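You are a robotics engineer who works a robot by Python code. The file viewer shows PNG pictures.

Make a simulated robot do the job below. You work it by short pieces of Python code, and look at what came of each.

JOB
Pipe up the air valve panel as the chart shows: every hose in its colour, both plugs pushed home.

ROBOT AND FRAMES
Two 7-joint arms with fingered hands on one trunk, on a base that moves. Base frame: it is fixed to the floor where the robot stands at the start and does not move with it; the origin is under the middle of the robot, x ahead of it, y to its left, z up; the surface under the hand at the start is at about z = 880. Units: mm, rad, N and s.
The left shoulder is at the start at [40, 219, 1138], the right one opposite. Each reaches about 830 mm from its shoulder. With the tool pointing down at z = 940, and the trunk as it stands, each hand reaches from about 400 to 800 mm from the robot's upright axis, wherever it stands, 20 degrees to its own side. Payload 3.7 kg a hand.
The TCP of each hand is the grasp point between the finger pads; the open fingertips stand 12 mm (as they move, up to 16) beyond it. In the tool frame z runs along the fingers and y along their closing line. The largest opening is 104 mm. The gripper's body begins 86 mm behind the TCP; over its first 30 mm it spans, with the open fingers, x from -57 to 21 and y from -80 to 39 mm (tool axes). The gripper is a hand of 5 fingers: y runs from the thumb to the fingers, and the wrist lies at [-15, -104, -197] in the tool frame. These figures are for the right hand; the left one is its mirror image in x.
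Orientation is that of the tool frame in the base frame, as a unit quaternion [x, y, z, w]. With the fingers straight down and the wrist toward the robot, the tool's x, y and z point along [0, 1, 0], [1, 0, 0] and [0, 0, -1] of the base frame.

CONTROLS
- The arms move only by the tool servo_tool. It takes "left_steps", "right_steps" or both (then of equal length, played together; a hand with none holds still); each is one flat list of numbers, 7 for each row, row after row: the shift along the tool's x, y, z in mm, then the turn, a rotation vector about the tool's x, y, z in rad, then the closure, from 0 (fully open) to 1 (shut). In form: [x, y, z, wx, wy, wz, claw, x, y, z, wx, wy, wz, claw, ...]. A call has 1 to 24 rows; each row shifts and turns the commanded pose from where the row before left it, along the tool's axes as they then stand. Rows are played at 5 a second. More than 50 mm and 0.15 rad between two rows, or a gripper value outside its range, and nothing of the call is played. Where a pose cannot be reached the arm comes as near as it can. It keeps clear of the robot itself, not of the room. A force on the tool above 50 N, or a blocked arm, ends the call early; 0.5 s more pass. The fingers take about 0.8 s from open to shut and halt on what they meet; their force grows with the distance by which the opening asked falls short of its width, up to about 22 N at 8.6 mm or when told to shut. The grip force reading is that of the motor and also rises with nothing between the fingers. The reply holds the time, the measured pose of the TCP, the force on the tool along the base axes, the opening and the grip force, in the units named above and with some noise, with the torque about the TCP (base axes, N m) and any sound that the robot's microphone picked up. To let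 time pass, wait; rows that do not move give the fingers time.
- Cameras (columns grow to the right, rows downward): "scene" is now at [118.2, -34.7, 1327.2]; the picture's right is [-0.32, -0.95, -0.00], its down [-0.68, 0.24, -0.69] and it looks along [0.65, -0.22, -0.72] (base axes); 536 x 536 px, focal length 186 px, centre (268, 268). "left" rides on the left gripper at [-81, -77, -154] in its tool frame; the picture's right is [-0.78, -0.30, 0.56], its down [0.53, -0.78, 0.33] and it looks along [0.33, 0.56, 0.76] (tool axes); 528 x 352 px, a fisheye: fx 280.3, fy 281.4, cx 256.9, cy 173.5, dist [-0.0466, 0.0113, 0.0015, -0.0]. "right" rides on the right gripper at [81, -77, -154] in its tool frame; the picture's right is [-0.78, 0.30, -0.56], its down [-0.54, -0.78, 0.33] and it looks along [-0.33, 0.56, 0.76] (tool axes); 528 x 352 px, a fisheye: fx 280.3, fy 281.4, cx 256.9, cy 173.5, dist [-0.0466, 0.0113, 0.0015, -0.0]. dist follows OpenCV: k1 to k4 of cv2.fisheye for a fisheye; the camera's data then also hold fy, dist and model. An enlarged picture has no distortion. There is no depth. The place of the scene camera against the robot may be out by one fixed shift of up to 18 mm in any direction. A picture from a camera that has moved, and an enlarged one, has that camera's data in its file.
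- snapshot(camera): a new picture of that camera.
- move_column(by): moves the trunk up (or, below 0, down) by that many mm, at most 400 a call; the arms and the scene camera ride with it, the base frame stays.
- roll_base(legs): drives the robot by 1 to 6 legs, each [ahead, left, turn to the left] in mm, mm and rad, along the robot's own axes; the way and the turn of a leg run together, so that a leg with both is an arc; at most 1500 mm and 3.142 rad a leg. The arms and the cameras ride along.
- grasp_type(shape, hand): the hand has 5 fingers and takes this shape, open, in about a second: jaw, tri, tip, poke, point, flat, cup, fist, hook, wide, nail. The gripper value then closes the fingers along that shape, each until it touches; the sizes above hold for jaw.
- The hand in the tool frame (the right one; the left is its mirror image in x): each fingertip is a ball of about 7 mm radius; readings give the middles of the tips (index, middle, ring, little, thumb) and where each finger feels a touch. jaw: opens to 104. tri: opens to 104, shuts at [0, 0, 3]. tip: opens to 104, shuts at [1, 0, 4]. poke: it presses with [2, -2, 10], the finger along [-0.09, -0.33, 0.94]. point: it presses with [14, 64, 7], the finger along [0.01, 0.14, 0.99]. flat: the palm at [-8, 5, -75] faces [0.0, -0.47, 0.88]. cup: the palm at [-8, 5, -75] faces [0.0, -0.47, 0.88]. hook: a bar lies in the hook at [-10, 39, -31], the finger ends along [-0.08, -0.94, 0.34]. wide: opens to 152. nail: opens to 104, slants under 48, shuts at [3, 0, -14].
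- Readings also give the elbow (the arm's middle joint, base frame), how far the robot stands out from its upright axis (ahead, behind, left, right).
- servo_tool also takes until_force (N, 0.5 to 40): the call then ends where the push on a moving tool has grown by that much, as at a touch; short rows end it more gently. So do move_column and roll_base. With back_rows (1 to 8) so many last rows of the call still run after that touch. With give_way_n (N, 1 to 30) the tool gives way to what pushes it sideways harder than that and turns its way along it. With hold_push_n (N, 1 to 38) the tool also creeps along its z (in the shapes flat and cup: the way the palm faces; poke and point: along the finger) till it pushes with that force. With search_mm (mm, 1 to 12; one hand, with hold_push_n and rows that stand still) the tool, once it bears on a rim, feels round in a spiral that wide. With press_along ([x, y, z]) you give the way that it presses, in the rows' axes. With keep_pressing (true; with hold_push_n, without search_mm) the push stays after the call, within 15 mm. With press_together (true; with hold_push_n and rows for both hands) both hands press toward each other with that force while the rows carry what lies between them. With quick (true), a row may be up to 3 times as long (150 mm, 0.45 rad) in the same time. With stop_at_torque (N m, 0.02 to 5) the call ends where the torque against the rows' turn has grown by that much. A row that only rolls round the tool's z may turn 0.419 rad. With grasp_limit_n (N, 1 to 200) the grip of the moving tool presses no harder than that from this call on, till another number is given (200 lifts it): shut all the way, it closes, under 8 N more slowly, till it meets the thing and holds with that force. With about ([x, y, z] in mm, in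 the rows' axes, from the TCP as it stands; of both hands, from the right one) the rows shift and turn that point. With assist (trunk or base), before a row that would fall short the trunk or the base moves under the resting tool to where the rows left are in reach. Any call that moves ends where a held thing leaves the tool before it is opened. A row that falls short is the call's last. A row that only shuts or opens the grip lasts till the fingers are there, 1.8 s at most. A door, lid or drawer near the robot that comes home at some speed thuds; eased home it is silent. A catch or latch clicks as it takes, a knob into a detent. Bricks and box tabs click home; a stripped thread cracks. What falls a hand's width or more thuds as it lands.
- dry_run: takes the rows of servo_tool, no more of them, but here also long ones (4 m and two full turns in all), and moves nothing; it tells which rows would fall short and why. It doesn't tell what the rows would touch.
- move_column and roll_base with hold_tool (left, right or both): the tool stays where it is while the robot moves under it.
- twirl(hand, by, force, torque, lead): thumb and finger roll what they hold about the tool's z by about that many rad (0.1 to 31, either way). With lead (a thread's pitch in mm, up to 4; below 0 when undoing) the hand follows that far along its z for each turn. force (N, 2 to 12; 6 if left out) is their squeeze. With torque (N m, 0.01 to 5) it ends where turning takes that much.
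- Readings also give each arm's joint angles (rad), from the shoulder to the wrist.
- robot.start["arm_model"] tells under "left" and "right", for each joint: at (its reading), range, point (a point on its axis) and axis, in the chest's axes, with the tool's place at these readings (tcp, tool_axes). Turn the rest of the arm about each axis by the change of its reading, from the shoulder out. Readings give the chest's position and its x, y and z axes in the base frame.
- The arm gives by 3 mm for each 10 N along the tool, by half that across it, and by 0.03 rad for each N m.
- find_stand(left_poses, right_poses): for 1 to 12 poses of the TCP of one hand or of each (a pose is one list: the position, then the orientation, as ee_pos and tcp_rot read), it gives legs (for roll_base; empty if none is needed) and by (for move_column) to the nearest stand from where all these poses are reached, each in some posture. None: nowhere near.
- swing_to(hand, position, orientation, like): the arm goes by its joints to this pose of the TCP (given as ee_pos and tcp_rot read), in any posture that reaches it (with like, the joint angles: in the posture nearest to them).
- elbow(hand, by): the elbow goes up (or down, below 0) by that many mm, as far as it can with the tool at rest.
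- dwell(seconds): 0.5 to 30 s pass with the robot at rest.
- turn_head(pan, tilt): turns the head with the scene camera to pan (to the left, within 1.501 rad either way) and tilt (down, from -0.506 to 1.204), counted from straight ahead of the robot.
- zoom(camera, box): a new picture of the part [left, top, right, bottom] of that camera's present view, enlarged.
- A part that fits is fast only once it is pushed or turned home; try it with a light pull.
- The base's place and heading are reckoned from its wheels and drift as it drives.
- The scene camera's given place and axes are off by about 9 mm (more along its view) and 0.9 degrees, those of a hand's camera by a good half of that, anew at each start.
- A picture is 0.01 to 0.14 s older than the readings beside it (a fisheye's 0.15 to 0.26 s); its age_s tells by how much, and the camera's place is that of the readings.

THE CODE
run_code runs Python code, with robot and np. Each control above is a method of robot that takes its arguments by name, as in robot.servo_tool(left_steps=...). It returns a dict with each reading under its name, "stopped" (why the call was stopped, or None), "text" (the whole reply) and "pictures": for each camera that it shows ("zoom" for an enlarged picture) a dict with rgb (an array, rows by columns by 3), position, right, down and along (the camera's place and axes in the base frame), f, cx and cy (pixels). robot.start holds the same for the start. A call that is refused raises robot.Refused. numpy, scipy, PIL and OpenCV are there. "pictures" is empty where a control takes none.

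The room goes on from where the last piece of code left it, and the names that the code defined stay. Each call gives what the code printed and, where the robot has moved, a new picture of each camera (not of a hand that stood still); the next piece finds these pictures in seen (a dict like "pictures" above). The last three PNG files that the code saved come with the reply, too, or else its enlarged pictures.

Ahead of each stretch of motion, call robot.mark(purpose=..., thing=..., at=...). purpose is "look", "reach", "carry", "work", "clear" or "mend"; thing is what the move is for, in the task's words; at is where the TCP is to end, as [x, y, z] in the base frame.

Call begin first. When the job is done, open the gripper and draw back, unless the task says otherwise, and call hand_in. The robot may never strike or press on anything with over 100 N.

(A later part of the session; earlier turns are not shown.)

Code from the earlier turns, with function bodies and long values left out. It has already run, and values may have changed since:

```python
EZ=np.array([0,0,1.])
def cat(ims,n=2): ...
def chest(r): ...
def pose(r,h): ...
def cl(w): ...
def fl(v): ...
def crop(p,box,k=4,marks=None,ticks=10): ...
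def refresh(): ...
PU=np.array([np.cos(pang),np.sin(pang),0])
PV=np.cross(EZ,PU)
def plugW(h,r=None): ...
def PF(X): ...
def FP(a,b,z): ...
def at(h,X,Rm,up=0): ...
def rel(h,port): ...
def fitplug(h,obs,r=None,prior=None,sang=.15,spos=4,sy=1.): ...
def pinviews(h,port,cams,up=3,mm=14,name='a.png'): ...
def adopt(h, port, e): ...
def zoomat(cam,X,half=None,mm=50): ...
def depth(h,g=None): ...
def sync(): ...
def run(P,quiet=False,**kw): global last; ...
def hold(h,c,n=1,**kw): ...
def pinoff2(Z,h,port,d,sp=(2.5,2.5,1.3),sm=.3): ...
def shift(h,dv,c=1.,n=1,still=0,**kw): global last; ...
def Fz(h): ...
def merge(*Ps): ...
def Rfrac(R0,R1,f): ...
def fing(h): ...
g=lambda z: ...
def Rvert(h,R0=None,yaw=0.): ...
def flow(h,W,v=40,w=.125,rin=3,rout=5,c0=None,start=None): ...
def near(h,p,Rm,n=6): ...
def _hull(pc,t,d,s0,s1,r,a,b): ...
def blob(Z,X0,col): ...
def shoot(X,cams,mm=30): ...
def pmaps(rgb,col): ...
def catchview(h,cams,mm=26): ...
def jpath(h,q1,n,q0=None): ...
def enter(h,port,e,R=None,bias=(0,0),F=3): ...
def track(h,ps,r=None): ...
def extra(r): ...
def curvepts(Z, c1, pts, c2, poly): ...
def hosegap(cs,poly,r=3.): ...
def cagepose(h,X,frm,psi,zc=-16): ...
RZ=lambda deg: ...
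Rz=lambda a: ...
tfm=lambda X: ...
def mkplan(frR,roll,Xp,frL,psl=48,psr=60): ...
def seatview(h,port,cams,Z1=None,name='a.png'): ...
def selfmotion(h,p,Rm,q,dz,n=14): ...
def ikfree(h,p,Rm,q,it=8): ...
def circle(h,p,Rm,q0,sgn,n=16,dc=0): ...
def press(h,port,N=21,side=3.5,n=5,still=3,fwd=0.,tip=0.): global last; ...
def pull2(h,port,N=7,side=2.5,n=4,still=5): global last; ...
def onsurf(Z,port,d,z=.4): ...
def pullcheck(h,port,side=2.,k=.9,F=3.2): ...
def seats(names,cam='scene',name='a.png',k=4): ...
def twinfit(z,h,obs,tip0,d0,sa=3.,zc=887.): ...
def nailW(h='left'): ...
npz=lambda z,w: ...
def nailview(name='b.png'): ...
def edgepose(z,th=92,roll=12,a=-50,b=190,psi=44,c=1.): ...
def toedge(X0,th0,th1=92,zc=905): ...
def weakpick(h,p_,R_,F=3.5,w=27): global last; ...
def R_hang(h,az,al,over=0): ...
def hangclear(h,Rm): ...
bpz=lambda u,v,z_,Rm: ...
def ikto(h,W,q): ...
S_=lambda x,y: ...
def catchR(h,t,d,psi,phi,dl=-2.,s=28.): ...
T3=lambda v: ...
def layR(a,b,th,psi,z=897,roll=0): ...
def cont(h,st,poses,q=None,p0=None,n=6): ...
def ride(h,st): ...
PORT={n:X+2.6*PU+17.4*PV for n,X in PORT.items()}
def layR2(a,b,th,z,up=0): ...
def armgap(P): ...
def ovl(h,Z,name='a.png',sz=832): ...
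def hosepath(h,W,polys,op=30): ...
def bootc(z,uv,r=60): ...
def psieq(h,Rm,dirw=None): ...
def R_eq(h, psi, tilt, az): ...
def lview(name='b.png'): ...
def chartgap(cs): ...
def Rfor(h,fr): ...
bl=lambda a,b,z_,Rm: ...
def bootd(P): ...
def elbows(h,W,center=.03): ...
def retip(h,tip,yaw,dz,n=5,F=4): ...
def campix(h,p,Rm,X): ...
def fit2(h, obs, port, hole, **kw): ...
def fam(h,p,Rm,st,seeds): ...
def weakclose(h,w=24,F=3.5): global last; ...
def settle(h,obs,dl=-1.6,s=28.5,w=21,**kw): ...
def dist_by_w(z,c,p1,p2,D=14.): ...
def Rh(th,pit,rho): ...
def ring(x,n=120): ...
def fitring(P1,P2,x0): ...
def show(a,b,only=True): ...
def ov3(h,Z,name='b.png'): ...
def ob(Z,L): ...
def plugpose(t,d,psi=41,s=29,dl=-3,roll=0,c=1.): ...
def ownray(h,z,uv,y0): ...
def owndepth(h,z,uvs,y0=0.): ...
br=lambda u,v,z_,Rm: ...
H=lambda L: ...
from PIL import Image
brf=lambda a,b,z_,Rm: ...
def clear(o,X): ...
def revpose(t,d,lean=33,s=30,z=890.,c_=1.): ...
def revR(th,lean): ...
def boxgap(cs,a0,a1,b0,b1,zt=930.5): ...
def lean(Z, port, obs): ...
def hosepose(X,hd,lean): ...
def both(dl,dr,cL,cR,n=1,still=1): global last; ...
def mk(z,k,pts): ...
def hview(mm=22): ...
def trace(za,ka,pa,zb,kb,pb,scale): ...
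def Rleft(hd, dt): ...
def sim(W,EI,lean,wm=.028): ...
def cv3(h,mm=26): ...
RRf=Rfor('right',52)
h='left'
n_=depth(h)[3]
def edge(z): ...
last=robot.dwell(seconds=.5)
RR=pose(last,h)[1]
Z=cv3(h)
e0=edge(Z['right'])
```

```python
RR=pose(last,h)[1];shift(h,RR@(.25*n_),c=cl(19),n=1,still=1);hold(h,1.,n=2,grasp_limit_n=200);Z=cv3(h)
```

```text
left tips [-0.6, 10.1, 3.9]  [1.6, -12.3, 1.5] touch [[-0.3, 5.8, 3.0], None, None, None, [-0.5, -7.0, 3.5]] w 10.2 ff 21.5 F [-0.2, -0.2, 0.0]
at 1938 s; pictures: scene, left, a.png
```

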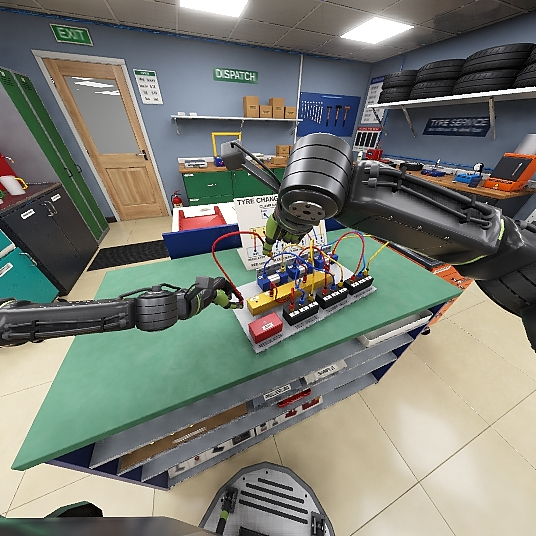

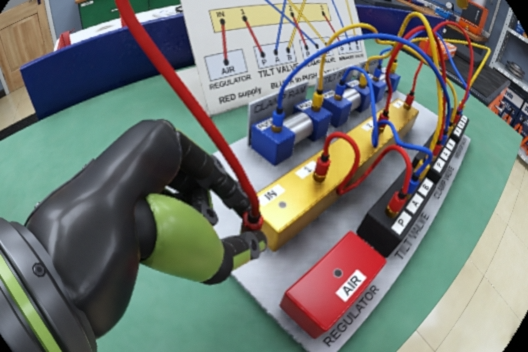

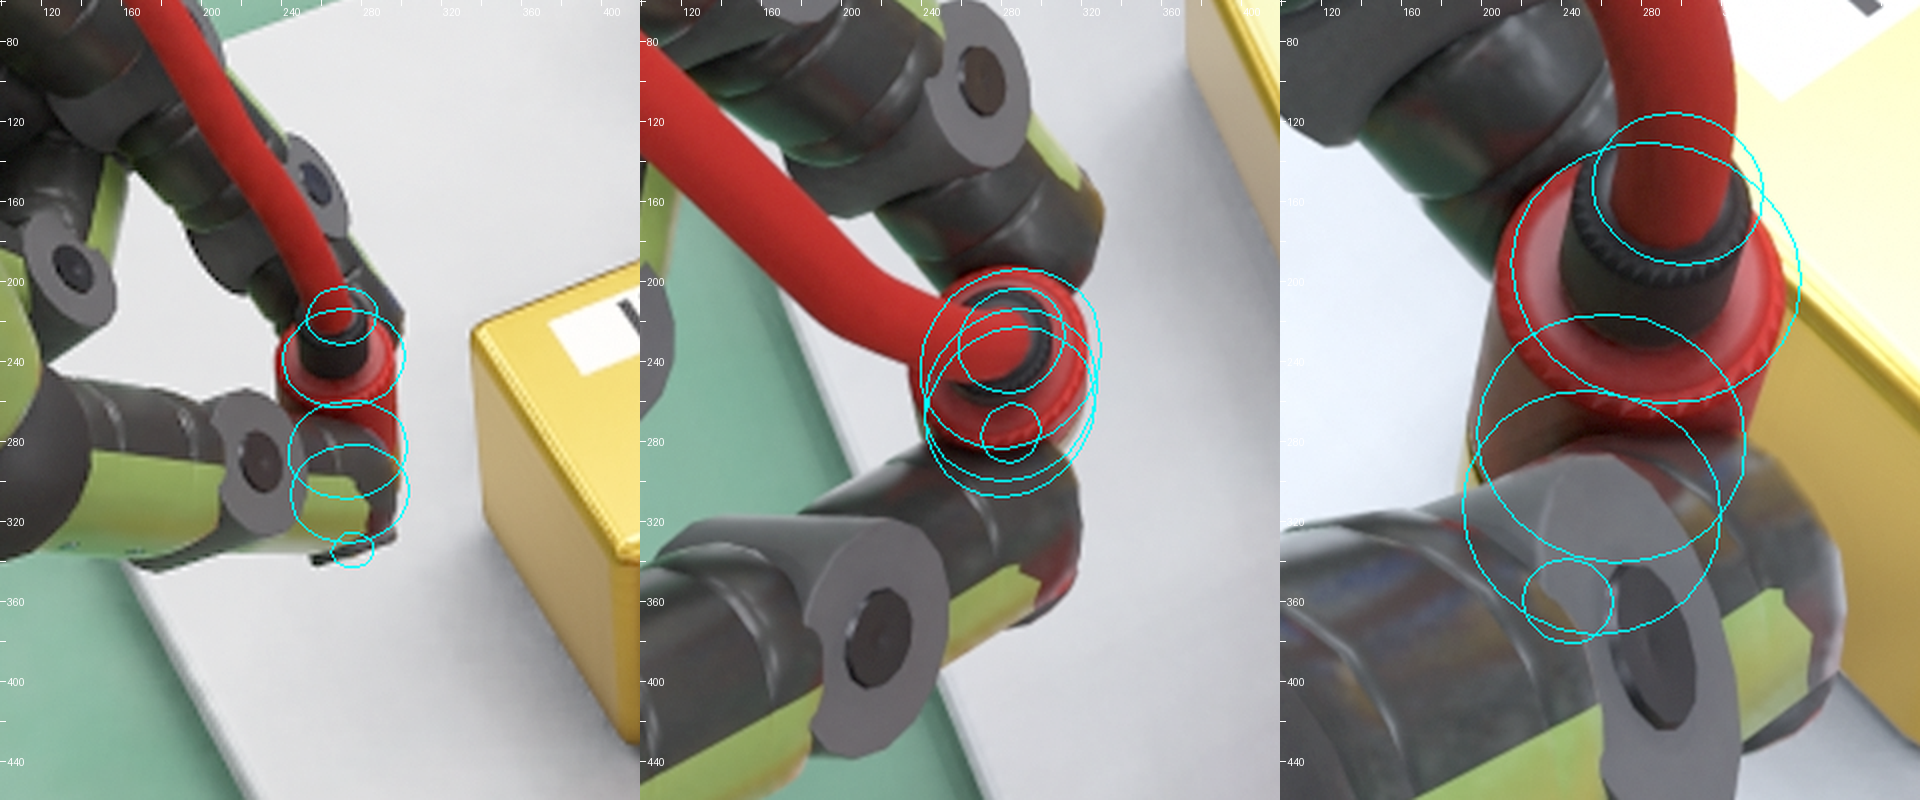

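```python
fitplug(h,[(Z['left'],'left',47,(291,164)),(Z['left'],'left',40,(279,204)),(Z['scene'],'scene',47,(266,222)),(Z['scene'],'scene',40,(267,239)),(Z['right'],'right',40,(278,239)),(Z['right'],'right',47,(277,232))],spos=4,sy=1,sang=.15);depth(h);owndepth(h,Z['left'],[(291,164),(279,204)],y0=-1.)
c,Cm=chest(last);RR=pose(last,h)[1];RLf=Rfor(h,-88);t0=plugW(h)[0];Rr0=pose(last,'right')[1]
WR=flow('right',[at('right',FP(68,-10,1105),Rfrac(Rr0,RRf,.45)),at('right',FP(100,-28,1050),RRf)],v=13,w=.06,rin=2,rout=4)
WL=flow(h,[at(h,t0+4*EZ+8*PU+5*PV,Rfrac(RR,RLf,.35)),at(h,PORT['IN']-14*PU-2*PV,Rfrac(RR,RLf,.9),19),at(h,PORT['IN'],RLf,8)],v=8,w=.06,rin=2,rout=4)
P=merge({'left':WL},{'right':WR});print(len(WL),len(WR),armgap(P));track('left',P['left']);track('right',P['right'])
if min(armgap(P))>35:
    robot.mark(purpose='carry',thing='red plug for manifold IN',at=fl(WL[-1][0]))
    run(P);fing('left');fing('right');rel(h,'IN')
    X=plugW(h)[0]-25*plugW(h)[1];Zh={k:zoomat(k,X,mm=34) for k in('scene','right','left')};ov3(h,Zh,'b.png');Zp=pinviews('left','IN',('scene','right'),up=5)
```

```text
left tip [21.8 -1.5 27.2] centre [ 1.2 -0.1  5.4] y0 -0.9 psi 43.3 side -2.7 res/sigma [-0.4 -0.1 -0.  -0.3 -0.1 -0.5  0.   0.4  0.1  0.7  0.2  0.1]
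   left depth offset -0.2 (+ is outward), grip 32.4 from tip, y 0.0
[-0.6, -0.9] [array([-12.1,  -1. ,  -9.3]), array([-6.6, -1. , -3.9])]
13 14 [102, 105, 108, 110, 111, 111, 110, 109, 110, 113, 115, 117, 117, 118]
  track left end [ 1.17  0.86 -1.43  2.2   0.29 -1.39  2.39] min margin 0.17 maxerr 0.0 elbow over table z 1101
  track right end [ 1.34  0.73 -1.16  1.99  1.12 -1.02  1.51] min margin 0.37 maxerr 0.0 elbow over table z 9999
   left err [ 2.   0.1 -0.9] rot 0.006
   right err [ 0.2 -0.5 -0.3] rot 0.001
  left tips [-1.9, 10.0, 4.0]  [-2.0, -11.9, 2.1] touch [[-2.5, 7.5, 2.7], None, None, None, [-1.9, -6.9, 3.1]] w 9.5 ff 21.8 F [0.7, -0.2, 0.2]
  right tips [0.3, 9.7, 3.7]  [0.8, -11.9, 1.8] touch [[0.9, 7.0, 2.9], None, None, None, [0.0, -7.7, 3.5]] w 8.9 ff 21.7 F [0.3, -0.6, 0.6]
   left IN pin [ 2.1 -0.   7.1] tilt 0.2 -0.1 F [ 0.7 -0.2  0.2]
at 1942 s; pictures: scene, right, left, b.png, a.png
```

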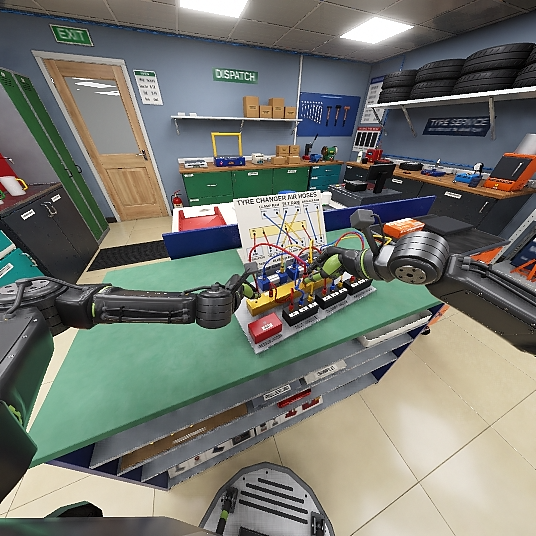

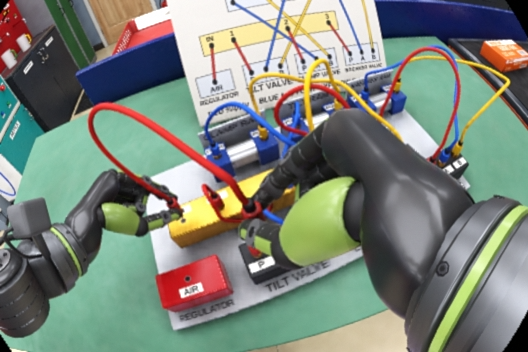

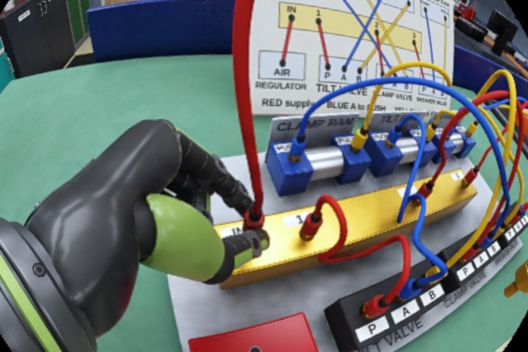

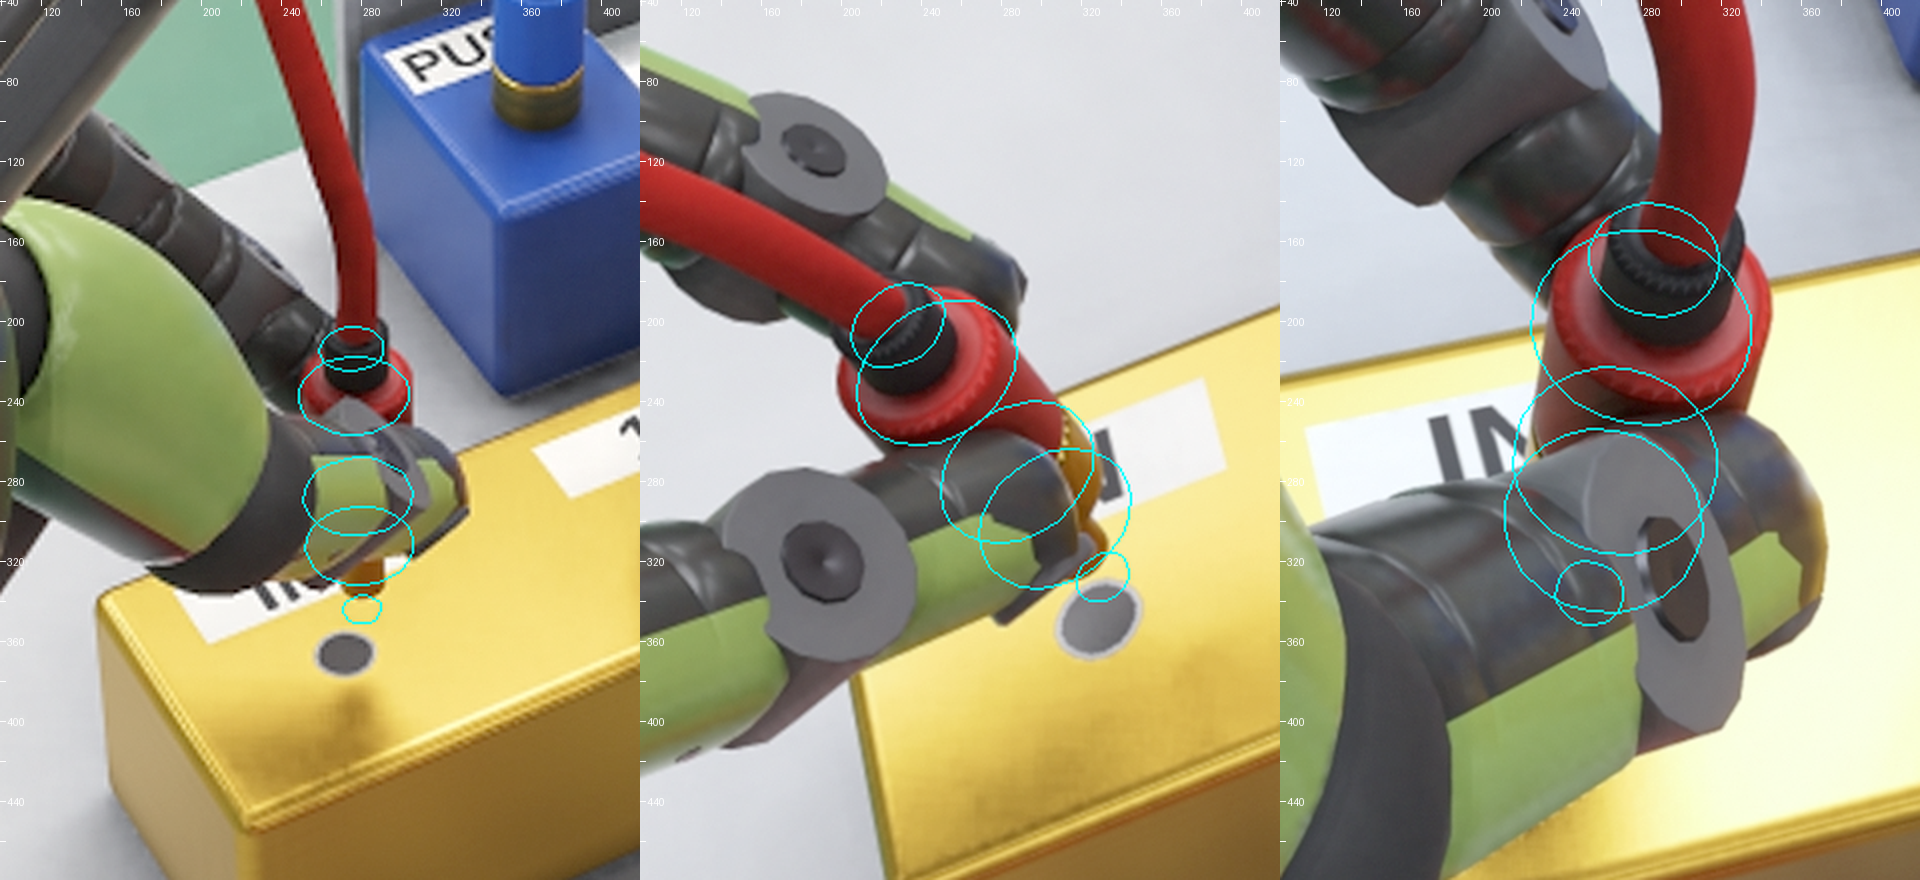

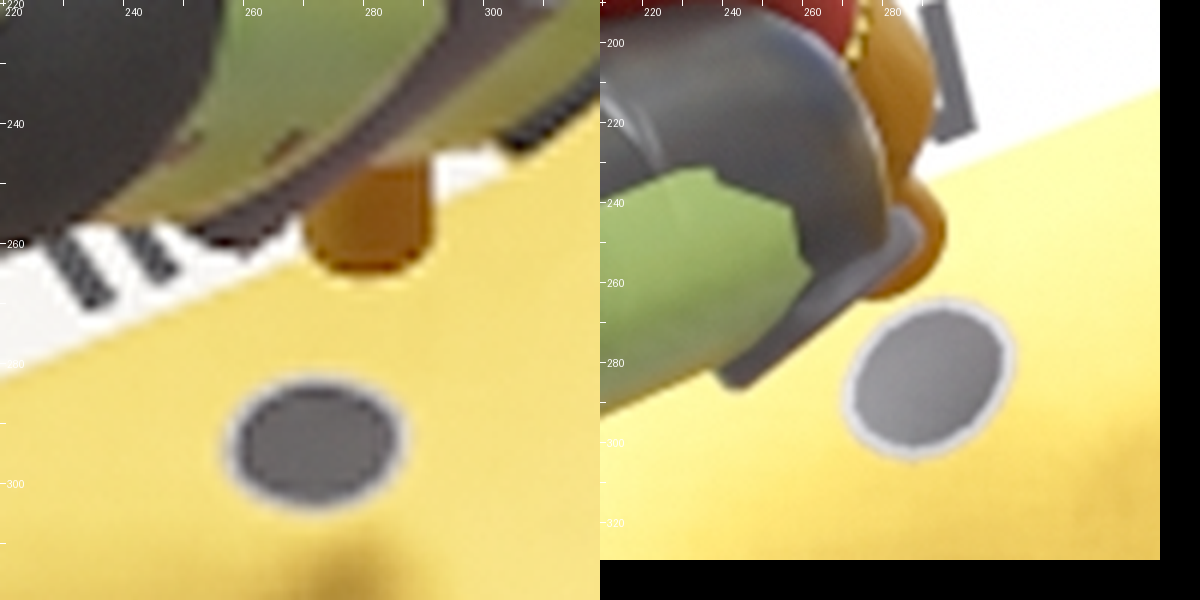

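```python
fit2(h,[(Zh['scene'],'scene',0,(280.5,331.5)),(Zh['scene'],'scene',47,(278,209)),(Zh['right'],'right',0,(319,319)),(Zh['right'],'right',47,(221,199)),(Zh['right'],'right',40,(238,222)),(Zh['left'],'left',47,(298,157)),(Zh['left'],'left',40,(290,188))],'IN',{'scene':(272.5,366),'right':(329,349)},sy=1.5,spos=3,sang=.15)
e=pinoff2(Zp,h,'IN',{'scene':((281,257.5),(272,293)),'right':((281,250.5),(292,284))},sp=(2.5,2.5,2.5));adopt(h,'IN',e)
R2=Rvert(h);W=flow(h,[at(h,PORT['IN'],R2,2.8)],v=5,w=.05,rin=1,rout=2);track(h,W)
run({h:W});rel(h,'IN');fing(h);Zp=pinviews('left','IN',('scene','right'),up=2)
```

```text
left tip [18.5 -1.4 24.4] centre [-2.1 -1.4  2.6] y0 -0.3 psi 43.4 side 0.0 res/sigma [-0.4  1.3  0.6 -0.8  0.5 -0.9 -0.6  0.2 -0.7 -0.8  0.3  1.   0.4  0.6]
   left depth offset 0.2 (+ is outward), grip 28.1 from tip, y -1.4
   left IN pin [ 2.5 -0.1 11.4] tilt -0.0 2.6 F [ 0.7 -0.2  0.2]
pin offset [ 2.7 -0.5 12.1] model [ 2.5 -0.1 11.4] res/sig [ 0.1 -0.2  0.3 -0.3 -0.3  0.3  0.3] sd [0.2 0.5 0.7]
  track left end [ 1.24  0.88 -1.53  2.18  0.33 -1.32  2.46] min margin 0.32 maxerr 0.0 elbow over table z 1118
   left err [-1.4 -0.9 -1.4] rot 0.007
   left IN pin [-1.4 -0.9  1.4] tilt -0.1 -0.1 F [ 0.3  0.5 -0.1]
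  left tips [-1.9, 10.0, 4.0]  [-1.2, -11.5, 1.8] touch [[-1.1, 7.1, 2.8], None, None, None, [-2.3, -7.1, 2.5]] w 9.5 ff 21.6 F [0.3, 0.5, -0.1]
at 1944 s; pictures: scene, left, a.png
```

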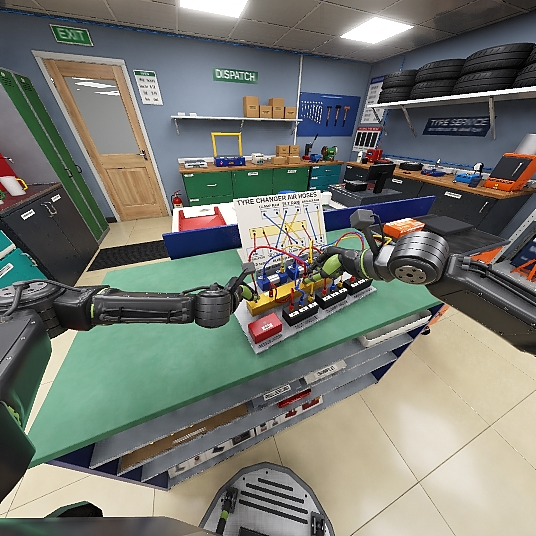

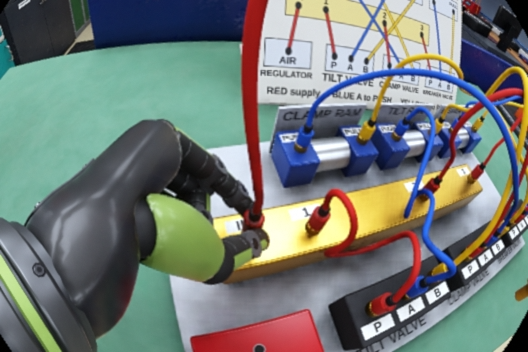

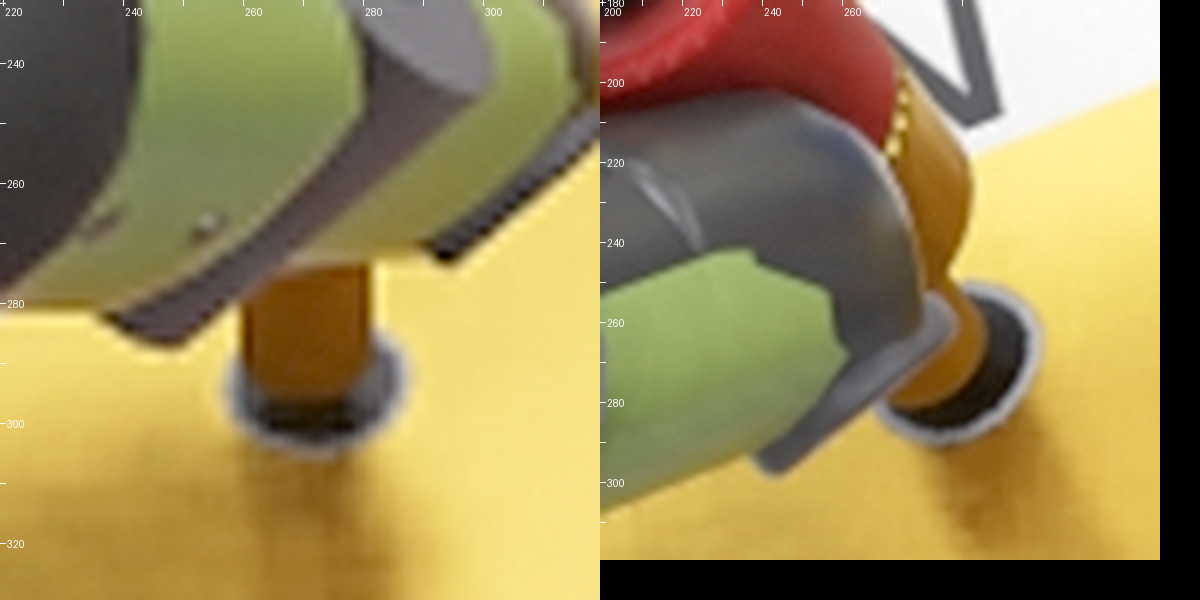

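```python
e=pinoff2(Zp,h,'IN',{'scene':((270,287.5),(272.3,293.5)),'right':((280.5,267),(288.5,270))},sp=(2.5,2.5,2.5));adopt(h,'IN',e)
robot.mark(purpose='work',thing='red plug into manifold IN',at=fl(pose(last,h)[0]-16*EZ))
shift(h,-.75*(e[0]*PU+e[1]*PV),n=1,still=1);rel(h,'IN');shift(h,-9*EZ,n=4,until_force=3);rel(h,'IN');fing(h);Zp=pinviews('left','IN',('scene','right'),up=0)
Zl={k:zoomat(k,PORT['IN']+20*EZ,mm=34) for k in('scene','right','left')};cat([crop(g(z),(100,60,420,460),2,ticks=20) for z in Zl.values()],3).save('b.png')
```

```text
pin offset [-0.7 -0.3  2.1] model [-1.4 -0.9  1.4] res/sig [ 0.3  0.2  0.3  0.3  0.4 -0.3 -0.4] sd [0.2 0.5 0.7]
   left IN pin [2.1 0.4 2.5] tilt -0.2 0.1 F [-0.6  0.1  0.2]
  >> ["stopped in row 4 (left hand): the force on the tool changed by as much as was asked; the commanded pose now lies on the row's line, as far along as the tool got"]
   left IN pin [ 0.4  0.6 -3.4] tilt -0.2 0.0 F [-0.3 -0.3  0.5]
  left tips [-2.1, 11.2, 3.7]  [-1.2, -11.5, 1.8] touch [[-1.5, 7.3, 2.9], None, None, None, [-1.8, -6.9, 3.0]] w 9.5 ff 22.1 F [-0.3, -0.3, 0.5]
at 1947 s; pictures: scene, left, a.png, b.png
```

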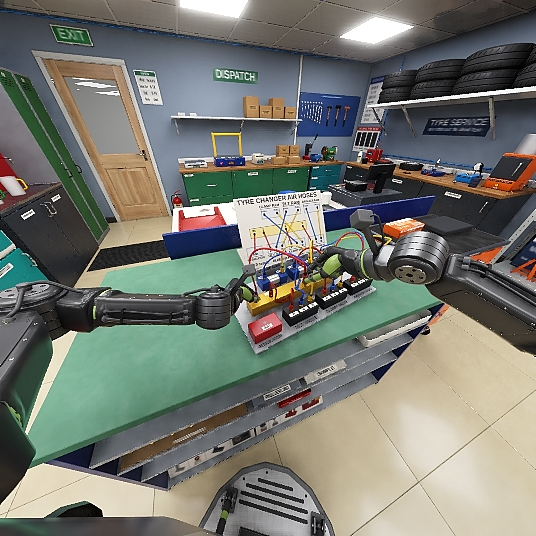

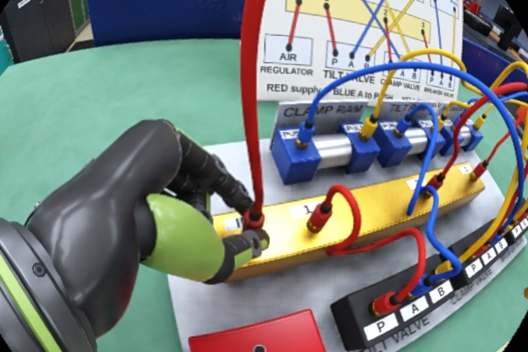

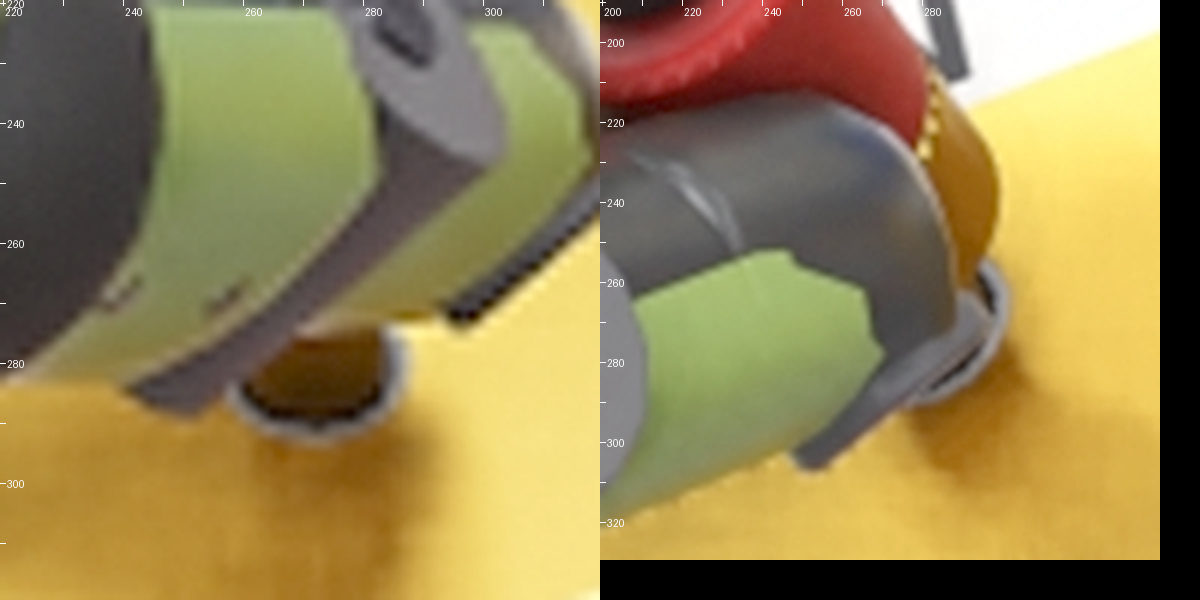

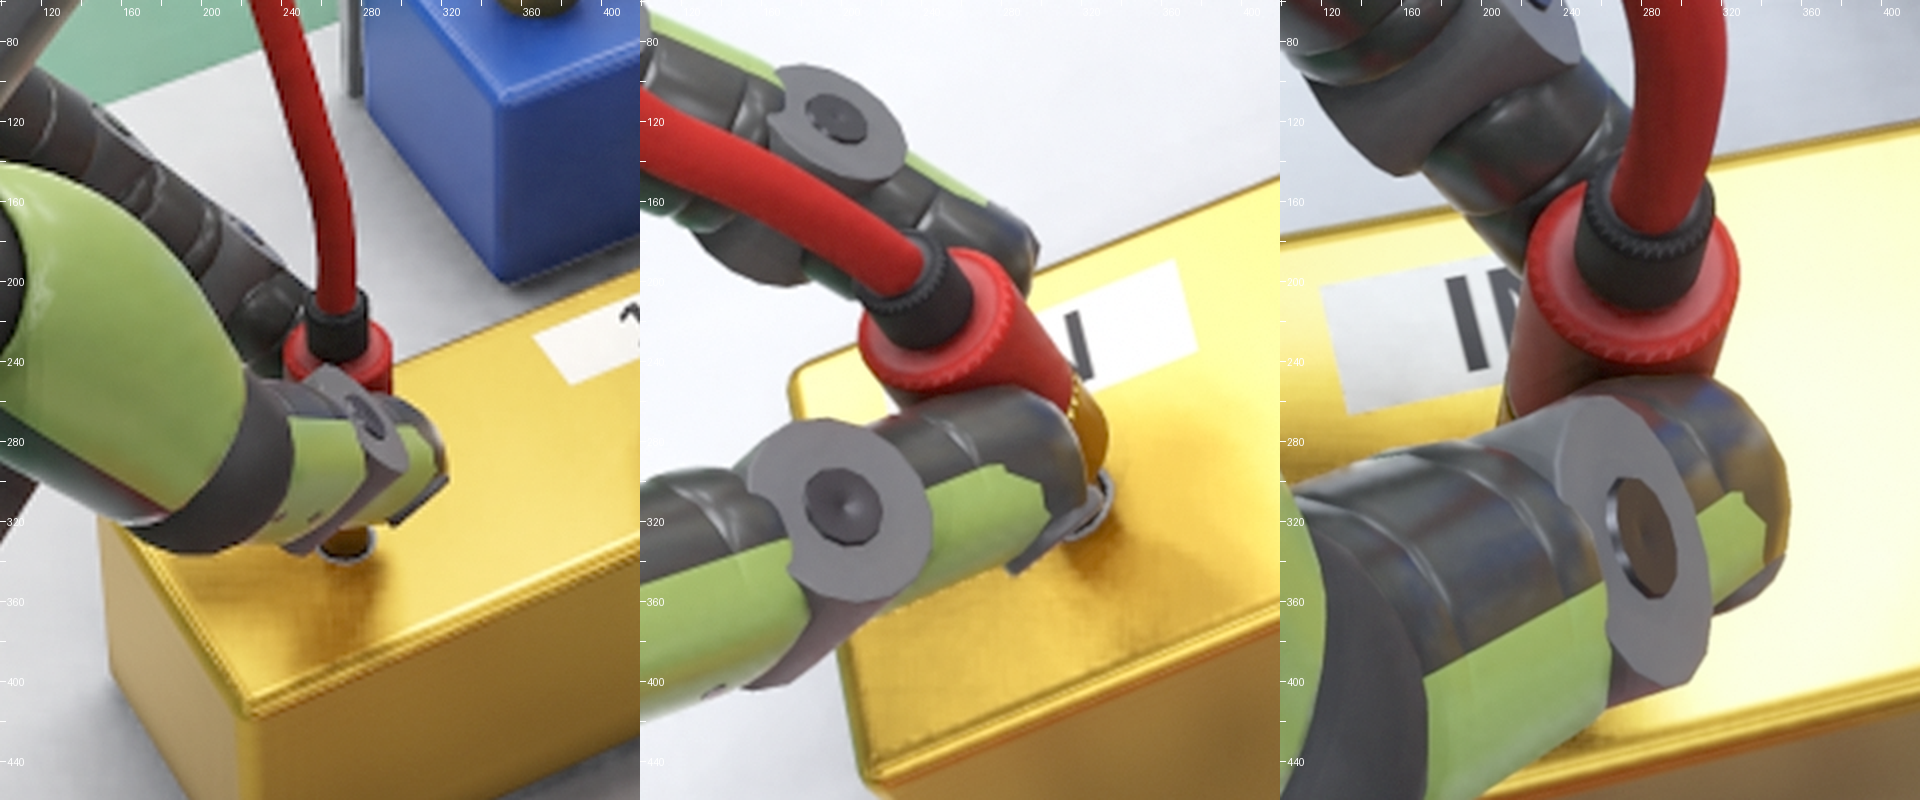

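```python
bt=lean(Zl,'IN',{'scene':((269,211),(273.5,330)),'right':((231,196),(319,312))})
ok=press('left','IN',side=2.5,tip=1.5,fwd=float(np.clip(-.55*bt[0]-.5,-2,1)));print(ok);seatview('left','IN',('scene','right','left'))
```

```text
boot top at [ 0.5  1.1 42.7] [-0.2 -0.4  0.2  0.4 -0.2]
  >> ['heard: snap']
   left IN pin [ -0.7  -0.3 -15.1] tilt -0.9 1.0 F [-0.8  2.8 20. ]
  left tips [-1.2, 9.7, 2.8]  [-2.8, -11.4, 2.7] touch [[-1.0, 7.1, 3.1], None, None, None, [-2.7, -6.4, 2.2]] w 10.1 ff 22.2 F [-0.6, 2.8, 20.0]
True
at 1948 s; pictures: scene, left, a.png
```

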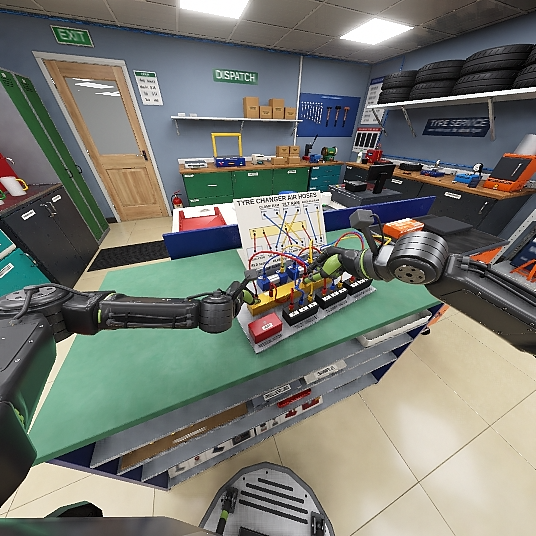

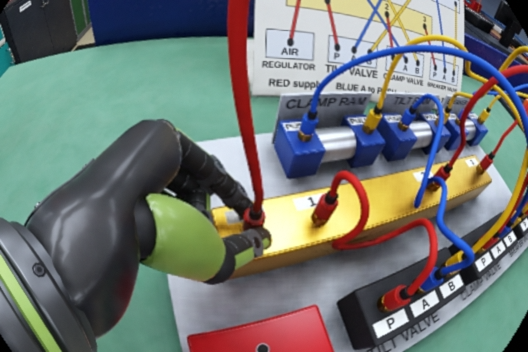

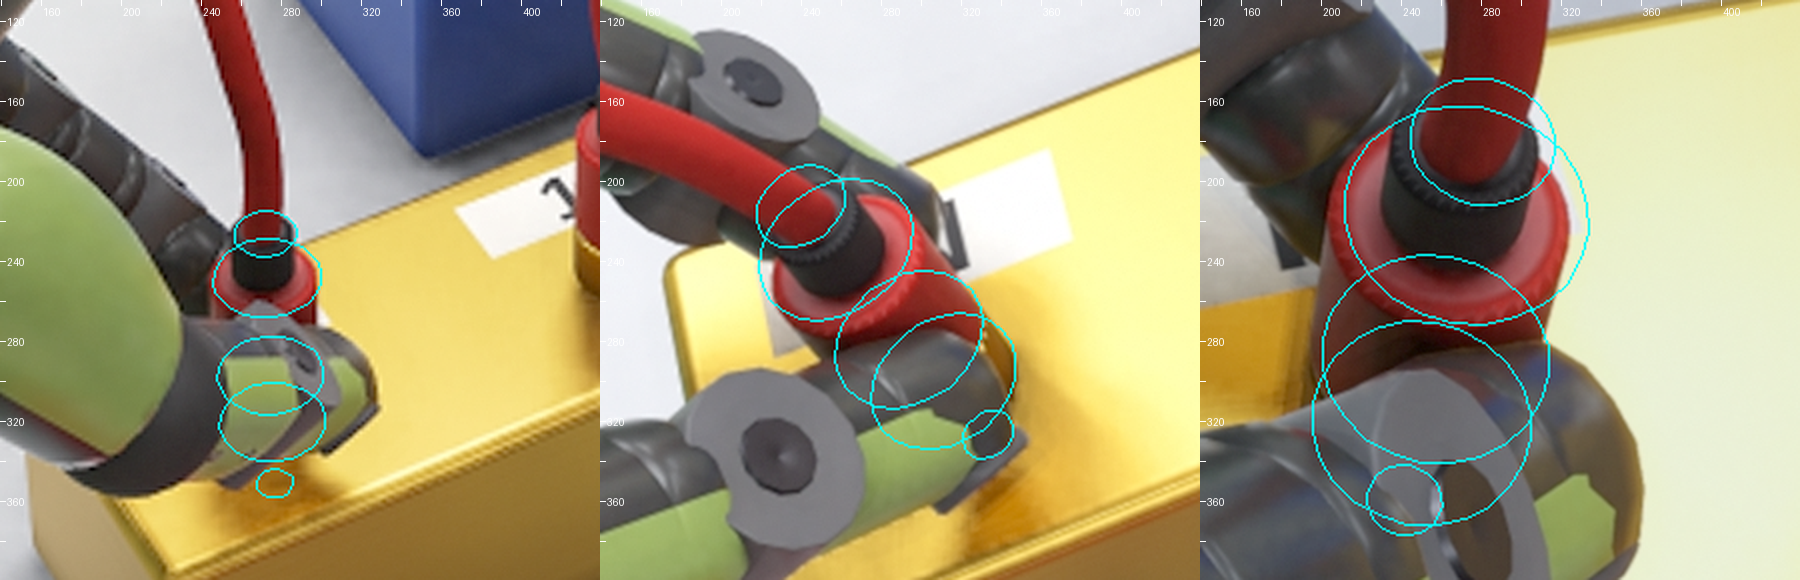

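```python
import inspect
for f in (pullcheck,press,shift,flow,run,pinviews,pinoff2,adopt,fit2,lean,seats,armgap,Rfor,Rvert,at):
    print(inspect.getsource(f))
print(pose('left'),pose('right'))
```

```text
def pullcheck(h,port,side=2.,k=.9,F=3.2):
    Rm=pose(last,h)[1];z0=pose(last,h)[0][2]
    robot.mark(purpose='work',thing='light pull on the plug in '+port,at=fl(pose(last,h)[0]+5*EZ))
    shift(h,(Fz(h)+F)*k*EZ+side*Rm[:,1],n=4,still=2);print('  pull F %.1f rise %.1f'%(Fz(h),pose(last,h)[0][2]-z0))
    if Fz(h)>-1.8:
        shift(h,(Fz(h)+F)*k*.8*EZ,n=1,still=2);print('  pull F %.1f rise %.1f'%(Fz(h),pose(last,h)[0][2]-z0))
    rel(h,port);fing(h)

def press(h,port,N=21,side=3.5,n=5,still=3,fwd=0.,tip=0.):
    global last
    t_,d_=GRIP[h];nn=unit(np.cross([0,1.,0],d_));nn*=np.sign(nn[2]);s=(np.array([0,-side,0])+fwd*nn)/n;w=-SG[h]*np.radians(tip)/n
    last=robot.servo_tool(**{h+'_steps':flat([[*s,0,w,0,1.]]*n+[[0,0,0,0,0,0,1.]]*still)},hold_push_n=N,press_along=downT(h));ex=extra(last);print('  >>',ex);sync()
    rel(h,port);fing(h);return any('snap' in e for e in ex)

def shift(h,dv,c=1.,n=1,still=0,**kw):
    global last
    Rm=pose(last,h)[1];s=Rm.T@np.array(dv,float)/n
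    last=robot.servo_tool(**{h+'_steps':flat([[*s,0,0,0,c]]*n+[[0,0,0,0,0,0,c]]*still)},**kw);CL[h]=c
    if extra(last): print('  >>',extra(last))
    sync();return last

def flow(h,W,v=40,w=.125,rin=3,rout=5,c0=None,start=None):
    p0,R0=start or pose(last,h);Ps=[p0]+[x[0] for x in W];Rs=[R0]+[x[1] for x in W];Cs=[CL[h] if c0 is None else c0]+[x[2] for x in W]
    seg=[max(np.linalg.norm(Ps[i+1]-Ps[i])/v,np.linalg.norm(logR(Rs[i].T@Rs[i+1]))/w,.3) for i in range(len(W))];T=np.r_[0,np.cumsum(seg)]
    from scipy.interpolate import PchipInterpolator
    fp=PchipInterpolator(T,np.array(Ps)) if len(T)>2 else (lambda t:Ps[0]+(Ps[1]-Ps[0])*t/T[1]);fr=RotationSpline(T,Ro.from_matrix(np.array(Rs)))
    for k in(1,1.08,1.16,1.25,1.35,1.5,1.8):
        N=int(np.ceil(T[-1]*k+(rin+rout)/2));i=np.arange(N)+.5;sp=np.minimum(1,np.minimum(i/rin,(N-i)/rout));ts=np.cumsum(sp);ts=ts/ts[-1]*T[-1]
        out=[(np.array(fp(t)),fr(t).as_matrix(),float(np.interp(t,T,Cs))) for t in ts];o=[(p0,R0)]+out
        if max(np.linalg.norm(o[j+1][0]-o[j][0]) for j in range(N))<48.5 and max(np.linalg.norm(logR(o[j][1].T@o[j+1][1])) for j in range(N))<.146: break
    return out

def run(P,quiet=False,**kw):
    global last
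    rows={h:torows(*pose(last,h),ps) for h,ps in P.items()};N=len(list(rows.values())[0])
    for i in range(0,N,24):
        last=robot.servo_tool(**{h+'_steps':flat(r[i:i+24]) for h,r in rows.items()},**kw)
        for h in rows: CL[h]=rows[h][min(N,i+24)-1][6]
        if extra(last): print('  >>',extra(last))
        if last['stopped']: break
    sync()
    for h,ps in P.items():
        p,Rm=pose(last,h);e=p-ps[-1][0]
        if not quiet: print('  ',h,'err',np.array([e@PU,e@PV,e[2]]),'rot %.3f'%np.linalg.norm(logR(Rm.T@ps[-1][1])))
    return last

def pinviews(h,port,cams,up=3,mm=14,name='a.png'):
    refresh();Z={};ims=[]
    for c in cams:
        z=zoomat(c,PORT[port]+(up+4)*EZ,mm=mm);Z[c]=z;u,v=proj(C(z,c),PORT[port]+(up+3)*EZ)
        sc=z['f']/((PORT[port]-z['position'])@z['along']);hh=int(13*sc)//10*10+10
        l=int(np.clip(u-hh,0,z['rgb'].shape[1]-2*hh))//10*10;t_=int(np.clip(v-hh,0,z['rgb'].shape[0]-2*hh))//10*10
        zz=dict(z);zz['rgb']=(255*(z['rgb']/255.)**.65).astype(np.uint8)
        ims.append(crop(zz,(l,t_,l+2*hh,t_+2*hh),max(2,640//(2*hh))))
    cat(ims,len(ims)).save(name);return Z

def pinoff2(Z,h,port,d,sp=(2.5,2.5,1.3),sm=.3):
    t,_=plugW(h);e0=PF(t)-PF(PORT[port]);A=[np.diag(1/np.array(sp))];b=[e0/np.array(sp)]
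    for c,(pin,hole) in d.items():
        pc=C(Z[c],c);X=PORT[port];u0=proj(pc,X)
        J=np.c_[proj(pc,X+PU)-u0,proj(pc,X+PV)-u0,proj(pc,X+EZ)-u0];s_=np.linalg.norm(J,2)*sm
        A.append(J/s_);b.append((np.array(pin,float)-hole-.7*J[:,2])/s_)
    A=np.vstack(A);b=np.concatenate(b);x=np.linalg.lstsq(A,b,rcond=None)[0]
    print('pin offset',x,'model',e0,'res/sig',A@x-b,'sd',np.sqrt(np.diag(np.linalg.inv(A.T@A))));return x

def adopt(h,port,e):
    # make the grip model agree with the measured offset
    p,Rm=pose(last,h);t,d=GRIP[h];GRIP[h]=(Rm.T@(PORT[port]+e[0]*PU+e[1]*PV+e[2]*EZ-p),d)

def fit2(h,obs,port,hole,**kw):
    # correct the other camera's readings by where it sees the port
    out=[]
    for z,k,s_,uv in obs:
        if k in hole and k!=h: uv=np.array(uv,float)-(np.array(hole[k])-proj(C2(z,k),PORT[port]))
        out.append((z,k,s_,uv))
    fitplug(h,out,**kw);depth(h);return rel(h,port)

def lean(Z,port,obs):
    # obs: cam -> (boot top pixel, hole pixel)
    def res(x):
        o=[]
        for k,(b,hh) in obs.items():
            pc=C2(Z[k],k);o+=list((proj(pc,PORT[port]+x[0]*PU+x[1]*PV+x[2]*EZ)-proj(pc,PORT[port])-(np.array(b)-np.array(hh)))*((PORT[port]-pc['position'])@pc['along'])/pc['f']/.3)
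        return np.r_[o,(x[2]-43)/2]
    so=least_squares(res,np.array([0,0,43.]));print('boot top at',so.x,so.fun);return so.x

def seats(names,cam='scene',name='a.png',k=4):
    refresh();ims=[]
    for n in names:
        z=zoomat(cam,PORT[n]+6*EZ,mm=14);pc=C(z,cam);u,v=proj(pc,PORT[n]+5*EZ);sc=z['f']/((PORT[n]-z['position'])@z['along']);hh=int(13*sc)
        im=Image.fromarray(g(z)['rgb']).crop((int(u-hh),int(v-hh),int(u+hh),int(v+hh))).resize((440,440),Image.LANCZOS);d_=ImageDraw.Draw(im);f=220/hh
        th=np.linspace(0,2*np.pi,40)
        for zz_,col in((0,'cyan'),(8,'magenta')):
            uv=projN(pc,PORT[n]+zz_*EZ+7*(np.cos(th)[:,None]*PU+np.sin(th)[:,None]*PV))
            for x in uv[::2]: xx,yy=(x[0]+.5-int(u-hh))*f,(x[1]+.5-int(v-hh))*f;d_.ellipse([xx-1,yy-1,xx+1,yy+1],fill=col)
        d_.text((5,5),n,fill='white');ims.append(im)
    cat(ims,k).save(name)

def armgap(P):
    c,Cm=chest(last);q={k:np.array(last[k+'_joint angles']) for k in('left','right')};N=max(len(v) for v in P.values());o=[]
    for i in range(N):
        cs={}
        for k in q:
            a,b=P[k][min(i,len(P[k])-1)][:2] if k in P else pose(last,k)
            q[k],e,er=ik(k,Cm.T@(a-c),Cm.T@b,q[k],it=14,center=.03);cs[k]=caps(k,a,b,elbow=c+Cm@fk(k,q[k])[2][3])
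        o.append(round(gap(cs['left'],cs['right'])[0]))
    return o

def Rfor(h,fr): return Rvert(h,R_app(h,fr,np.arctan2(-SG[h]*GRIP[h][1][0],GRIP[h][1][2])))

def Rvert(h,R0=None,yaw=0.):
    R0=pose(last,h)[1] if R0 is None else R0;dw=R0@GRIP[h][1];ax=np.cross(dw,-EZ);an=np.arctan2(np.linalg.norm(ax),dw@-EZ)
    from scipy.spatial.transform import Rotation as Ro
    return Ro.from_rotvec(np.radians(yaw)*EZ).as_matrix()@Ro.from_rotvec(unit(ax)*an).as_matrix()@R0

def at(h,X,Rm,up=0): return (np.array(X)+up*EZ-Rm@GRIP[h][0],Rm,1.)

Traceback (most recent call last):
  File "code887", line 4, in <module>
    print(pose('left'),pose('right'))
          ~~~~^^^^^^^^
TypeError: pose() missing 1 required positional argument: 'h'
at 1948 s; pictures: none, as the robot has not moved
```

```python
print('Fz',Fz('left'))
pullcheck('left','IN',side=1.3,k=.68)
```

```text
Fz 17.4
  pull F 1.7 rise 2.5
  pull F -2.7 rise 2.6
   left IN pin [ -0.6   0.3 -12.6] tilt -1.9 0.1 F [ 2.   1.3 -3.2]
  left tips [-1.2, 9.7, 2.8]  [-1.9, -12.0, 2.2] touch [[-1.2, 7.6, 3.5], None, None, None, [-1.6, -6.6, 2.3]] w 9.5 ff 22.1 F [2.1, 1.2, -3.2]
at 1951 s; pictures: scene
```

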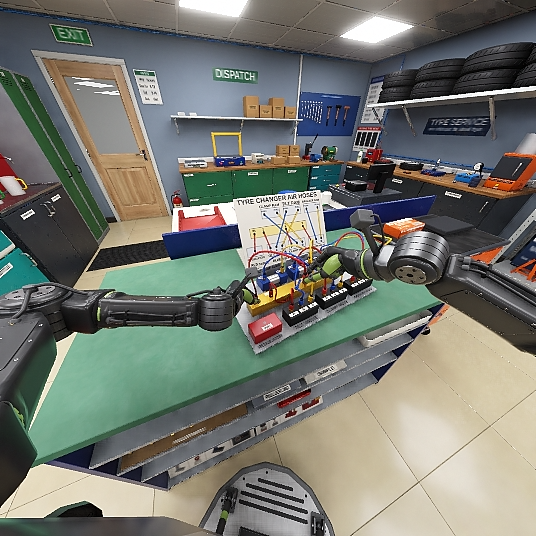

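```python
refresh()
z=robot.zoom(camera='scene',box=[200,190,400,390])['pictures']['zoom']
Image.fromarray(z['rgb']).save('a.png')
for k in('left','right'):
    s_=robot.snapshot(camera=k)['pictures'][k];Image.fromarray(s_['rgb']).resize((1056,704),Image.LANCZOS).save({'left':'b.png','right':'c.png'}[k])
for k in('left','right'):
    p,Rm=pose(last,k);print(k,PF(p),PF(plugW(k)[0]),Rm.round(2).tolist(),np.round(last[k+'_joint angles'],2))
```

```text
left [ 11.2  83.4 947.1] [ 14.5  82.3 917.9] [[-0.75, 0.02, 0.66], [0.02, 1.0, -0.01], [-0.66, 0.0, -0.75]] [ 1.3  0.9 -1.6  2.2  0.3 -1.3  2.5]
right [ 104.9  -29.5 1082.8] [ 100.6  -27.9 1048. ] [[-0.52, 0.66, -0.54], [0.5, 0.75, 0.43], [0.69, -0.04, -0.72]] [ 1.3  0.7 -1.1  2.   1.1 -1.1  1.5]
at 1951 s; pictures: a.png, b.png, c.png
```

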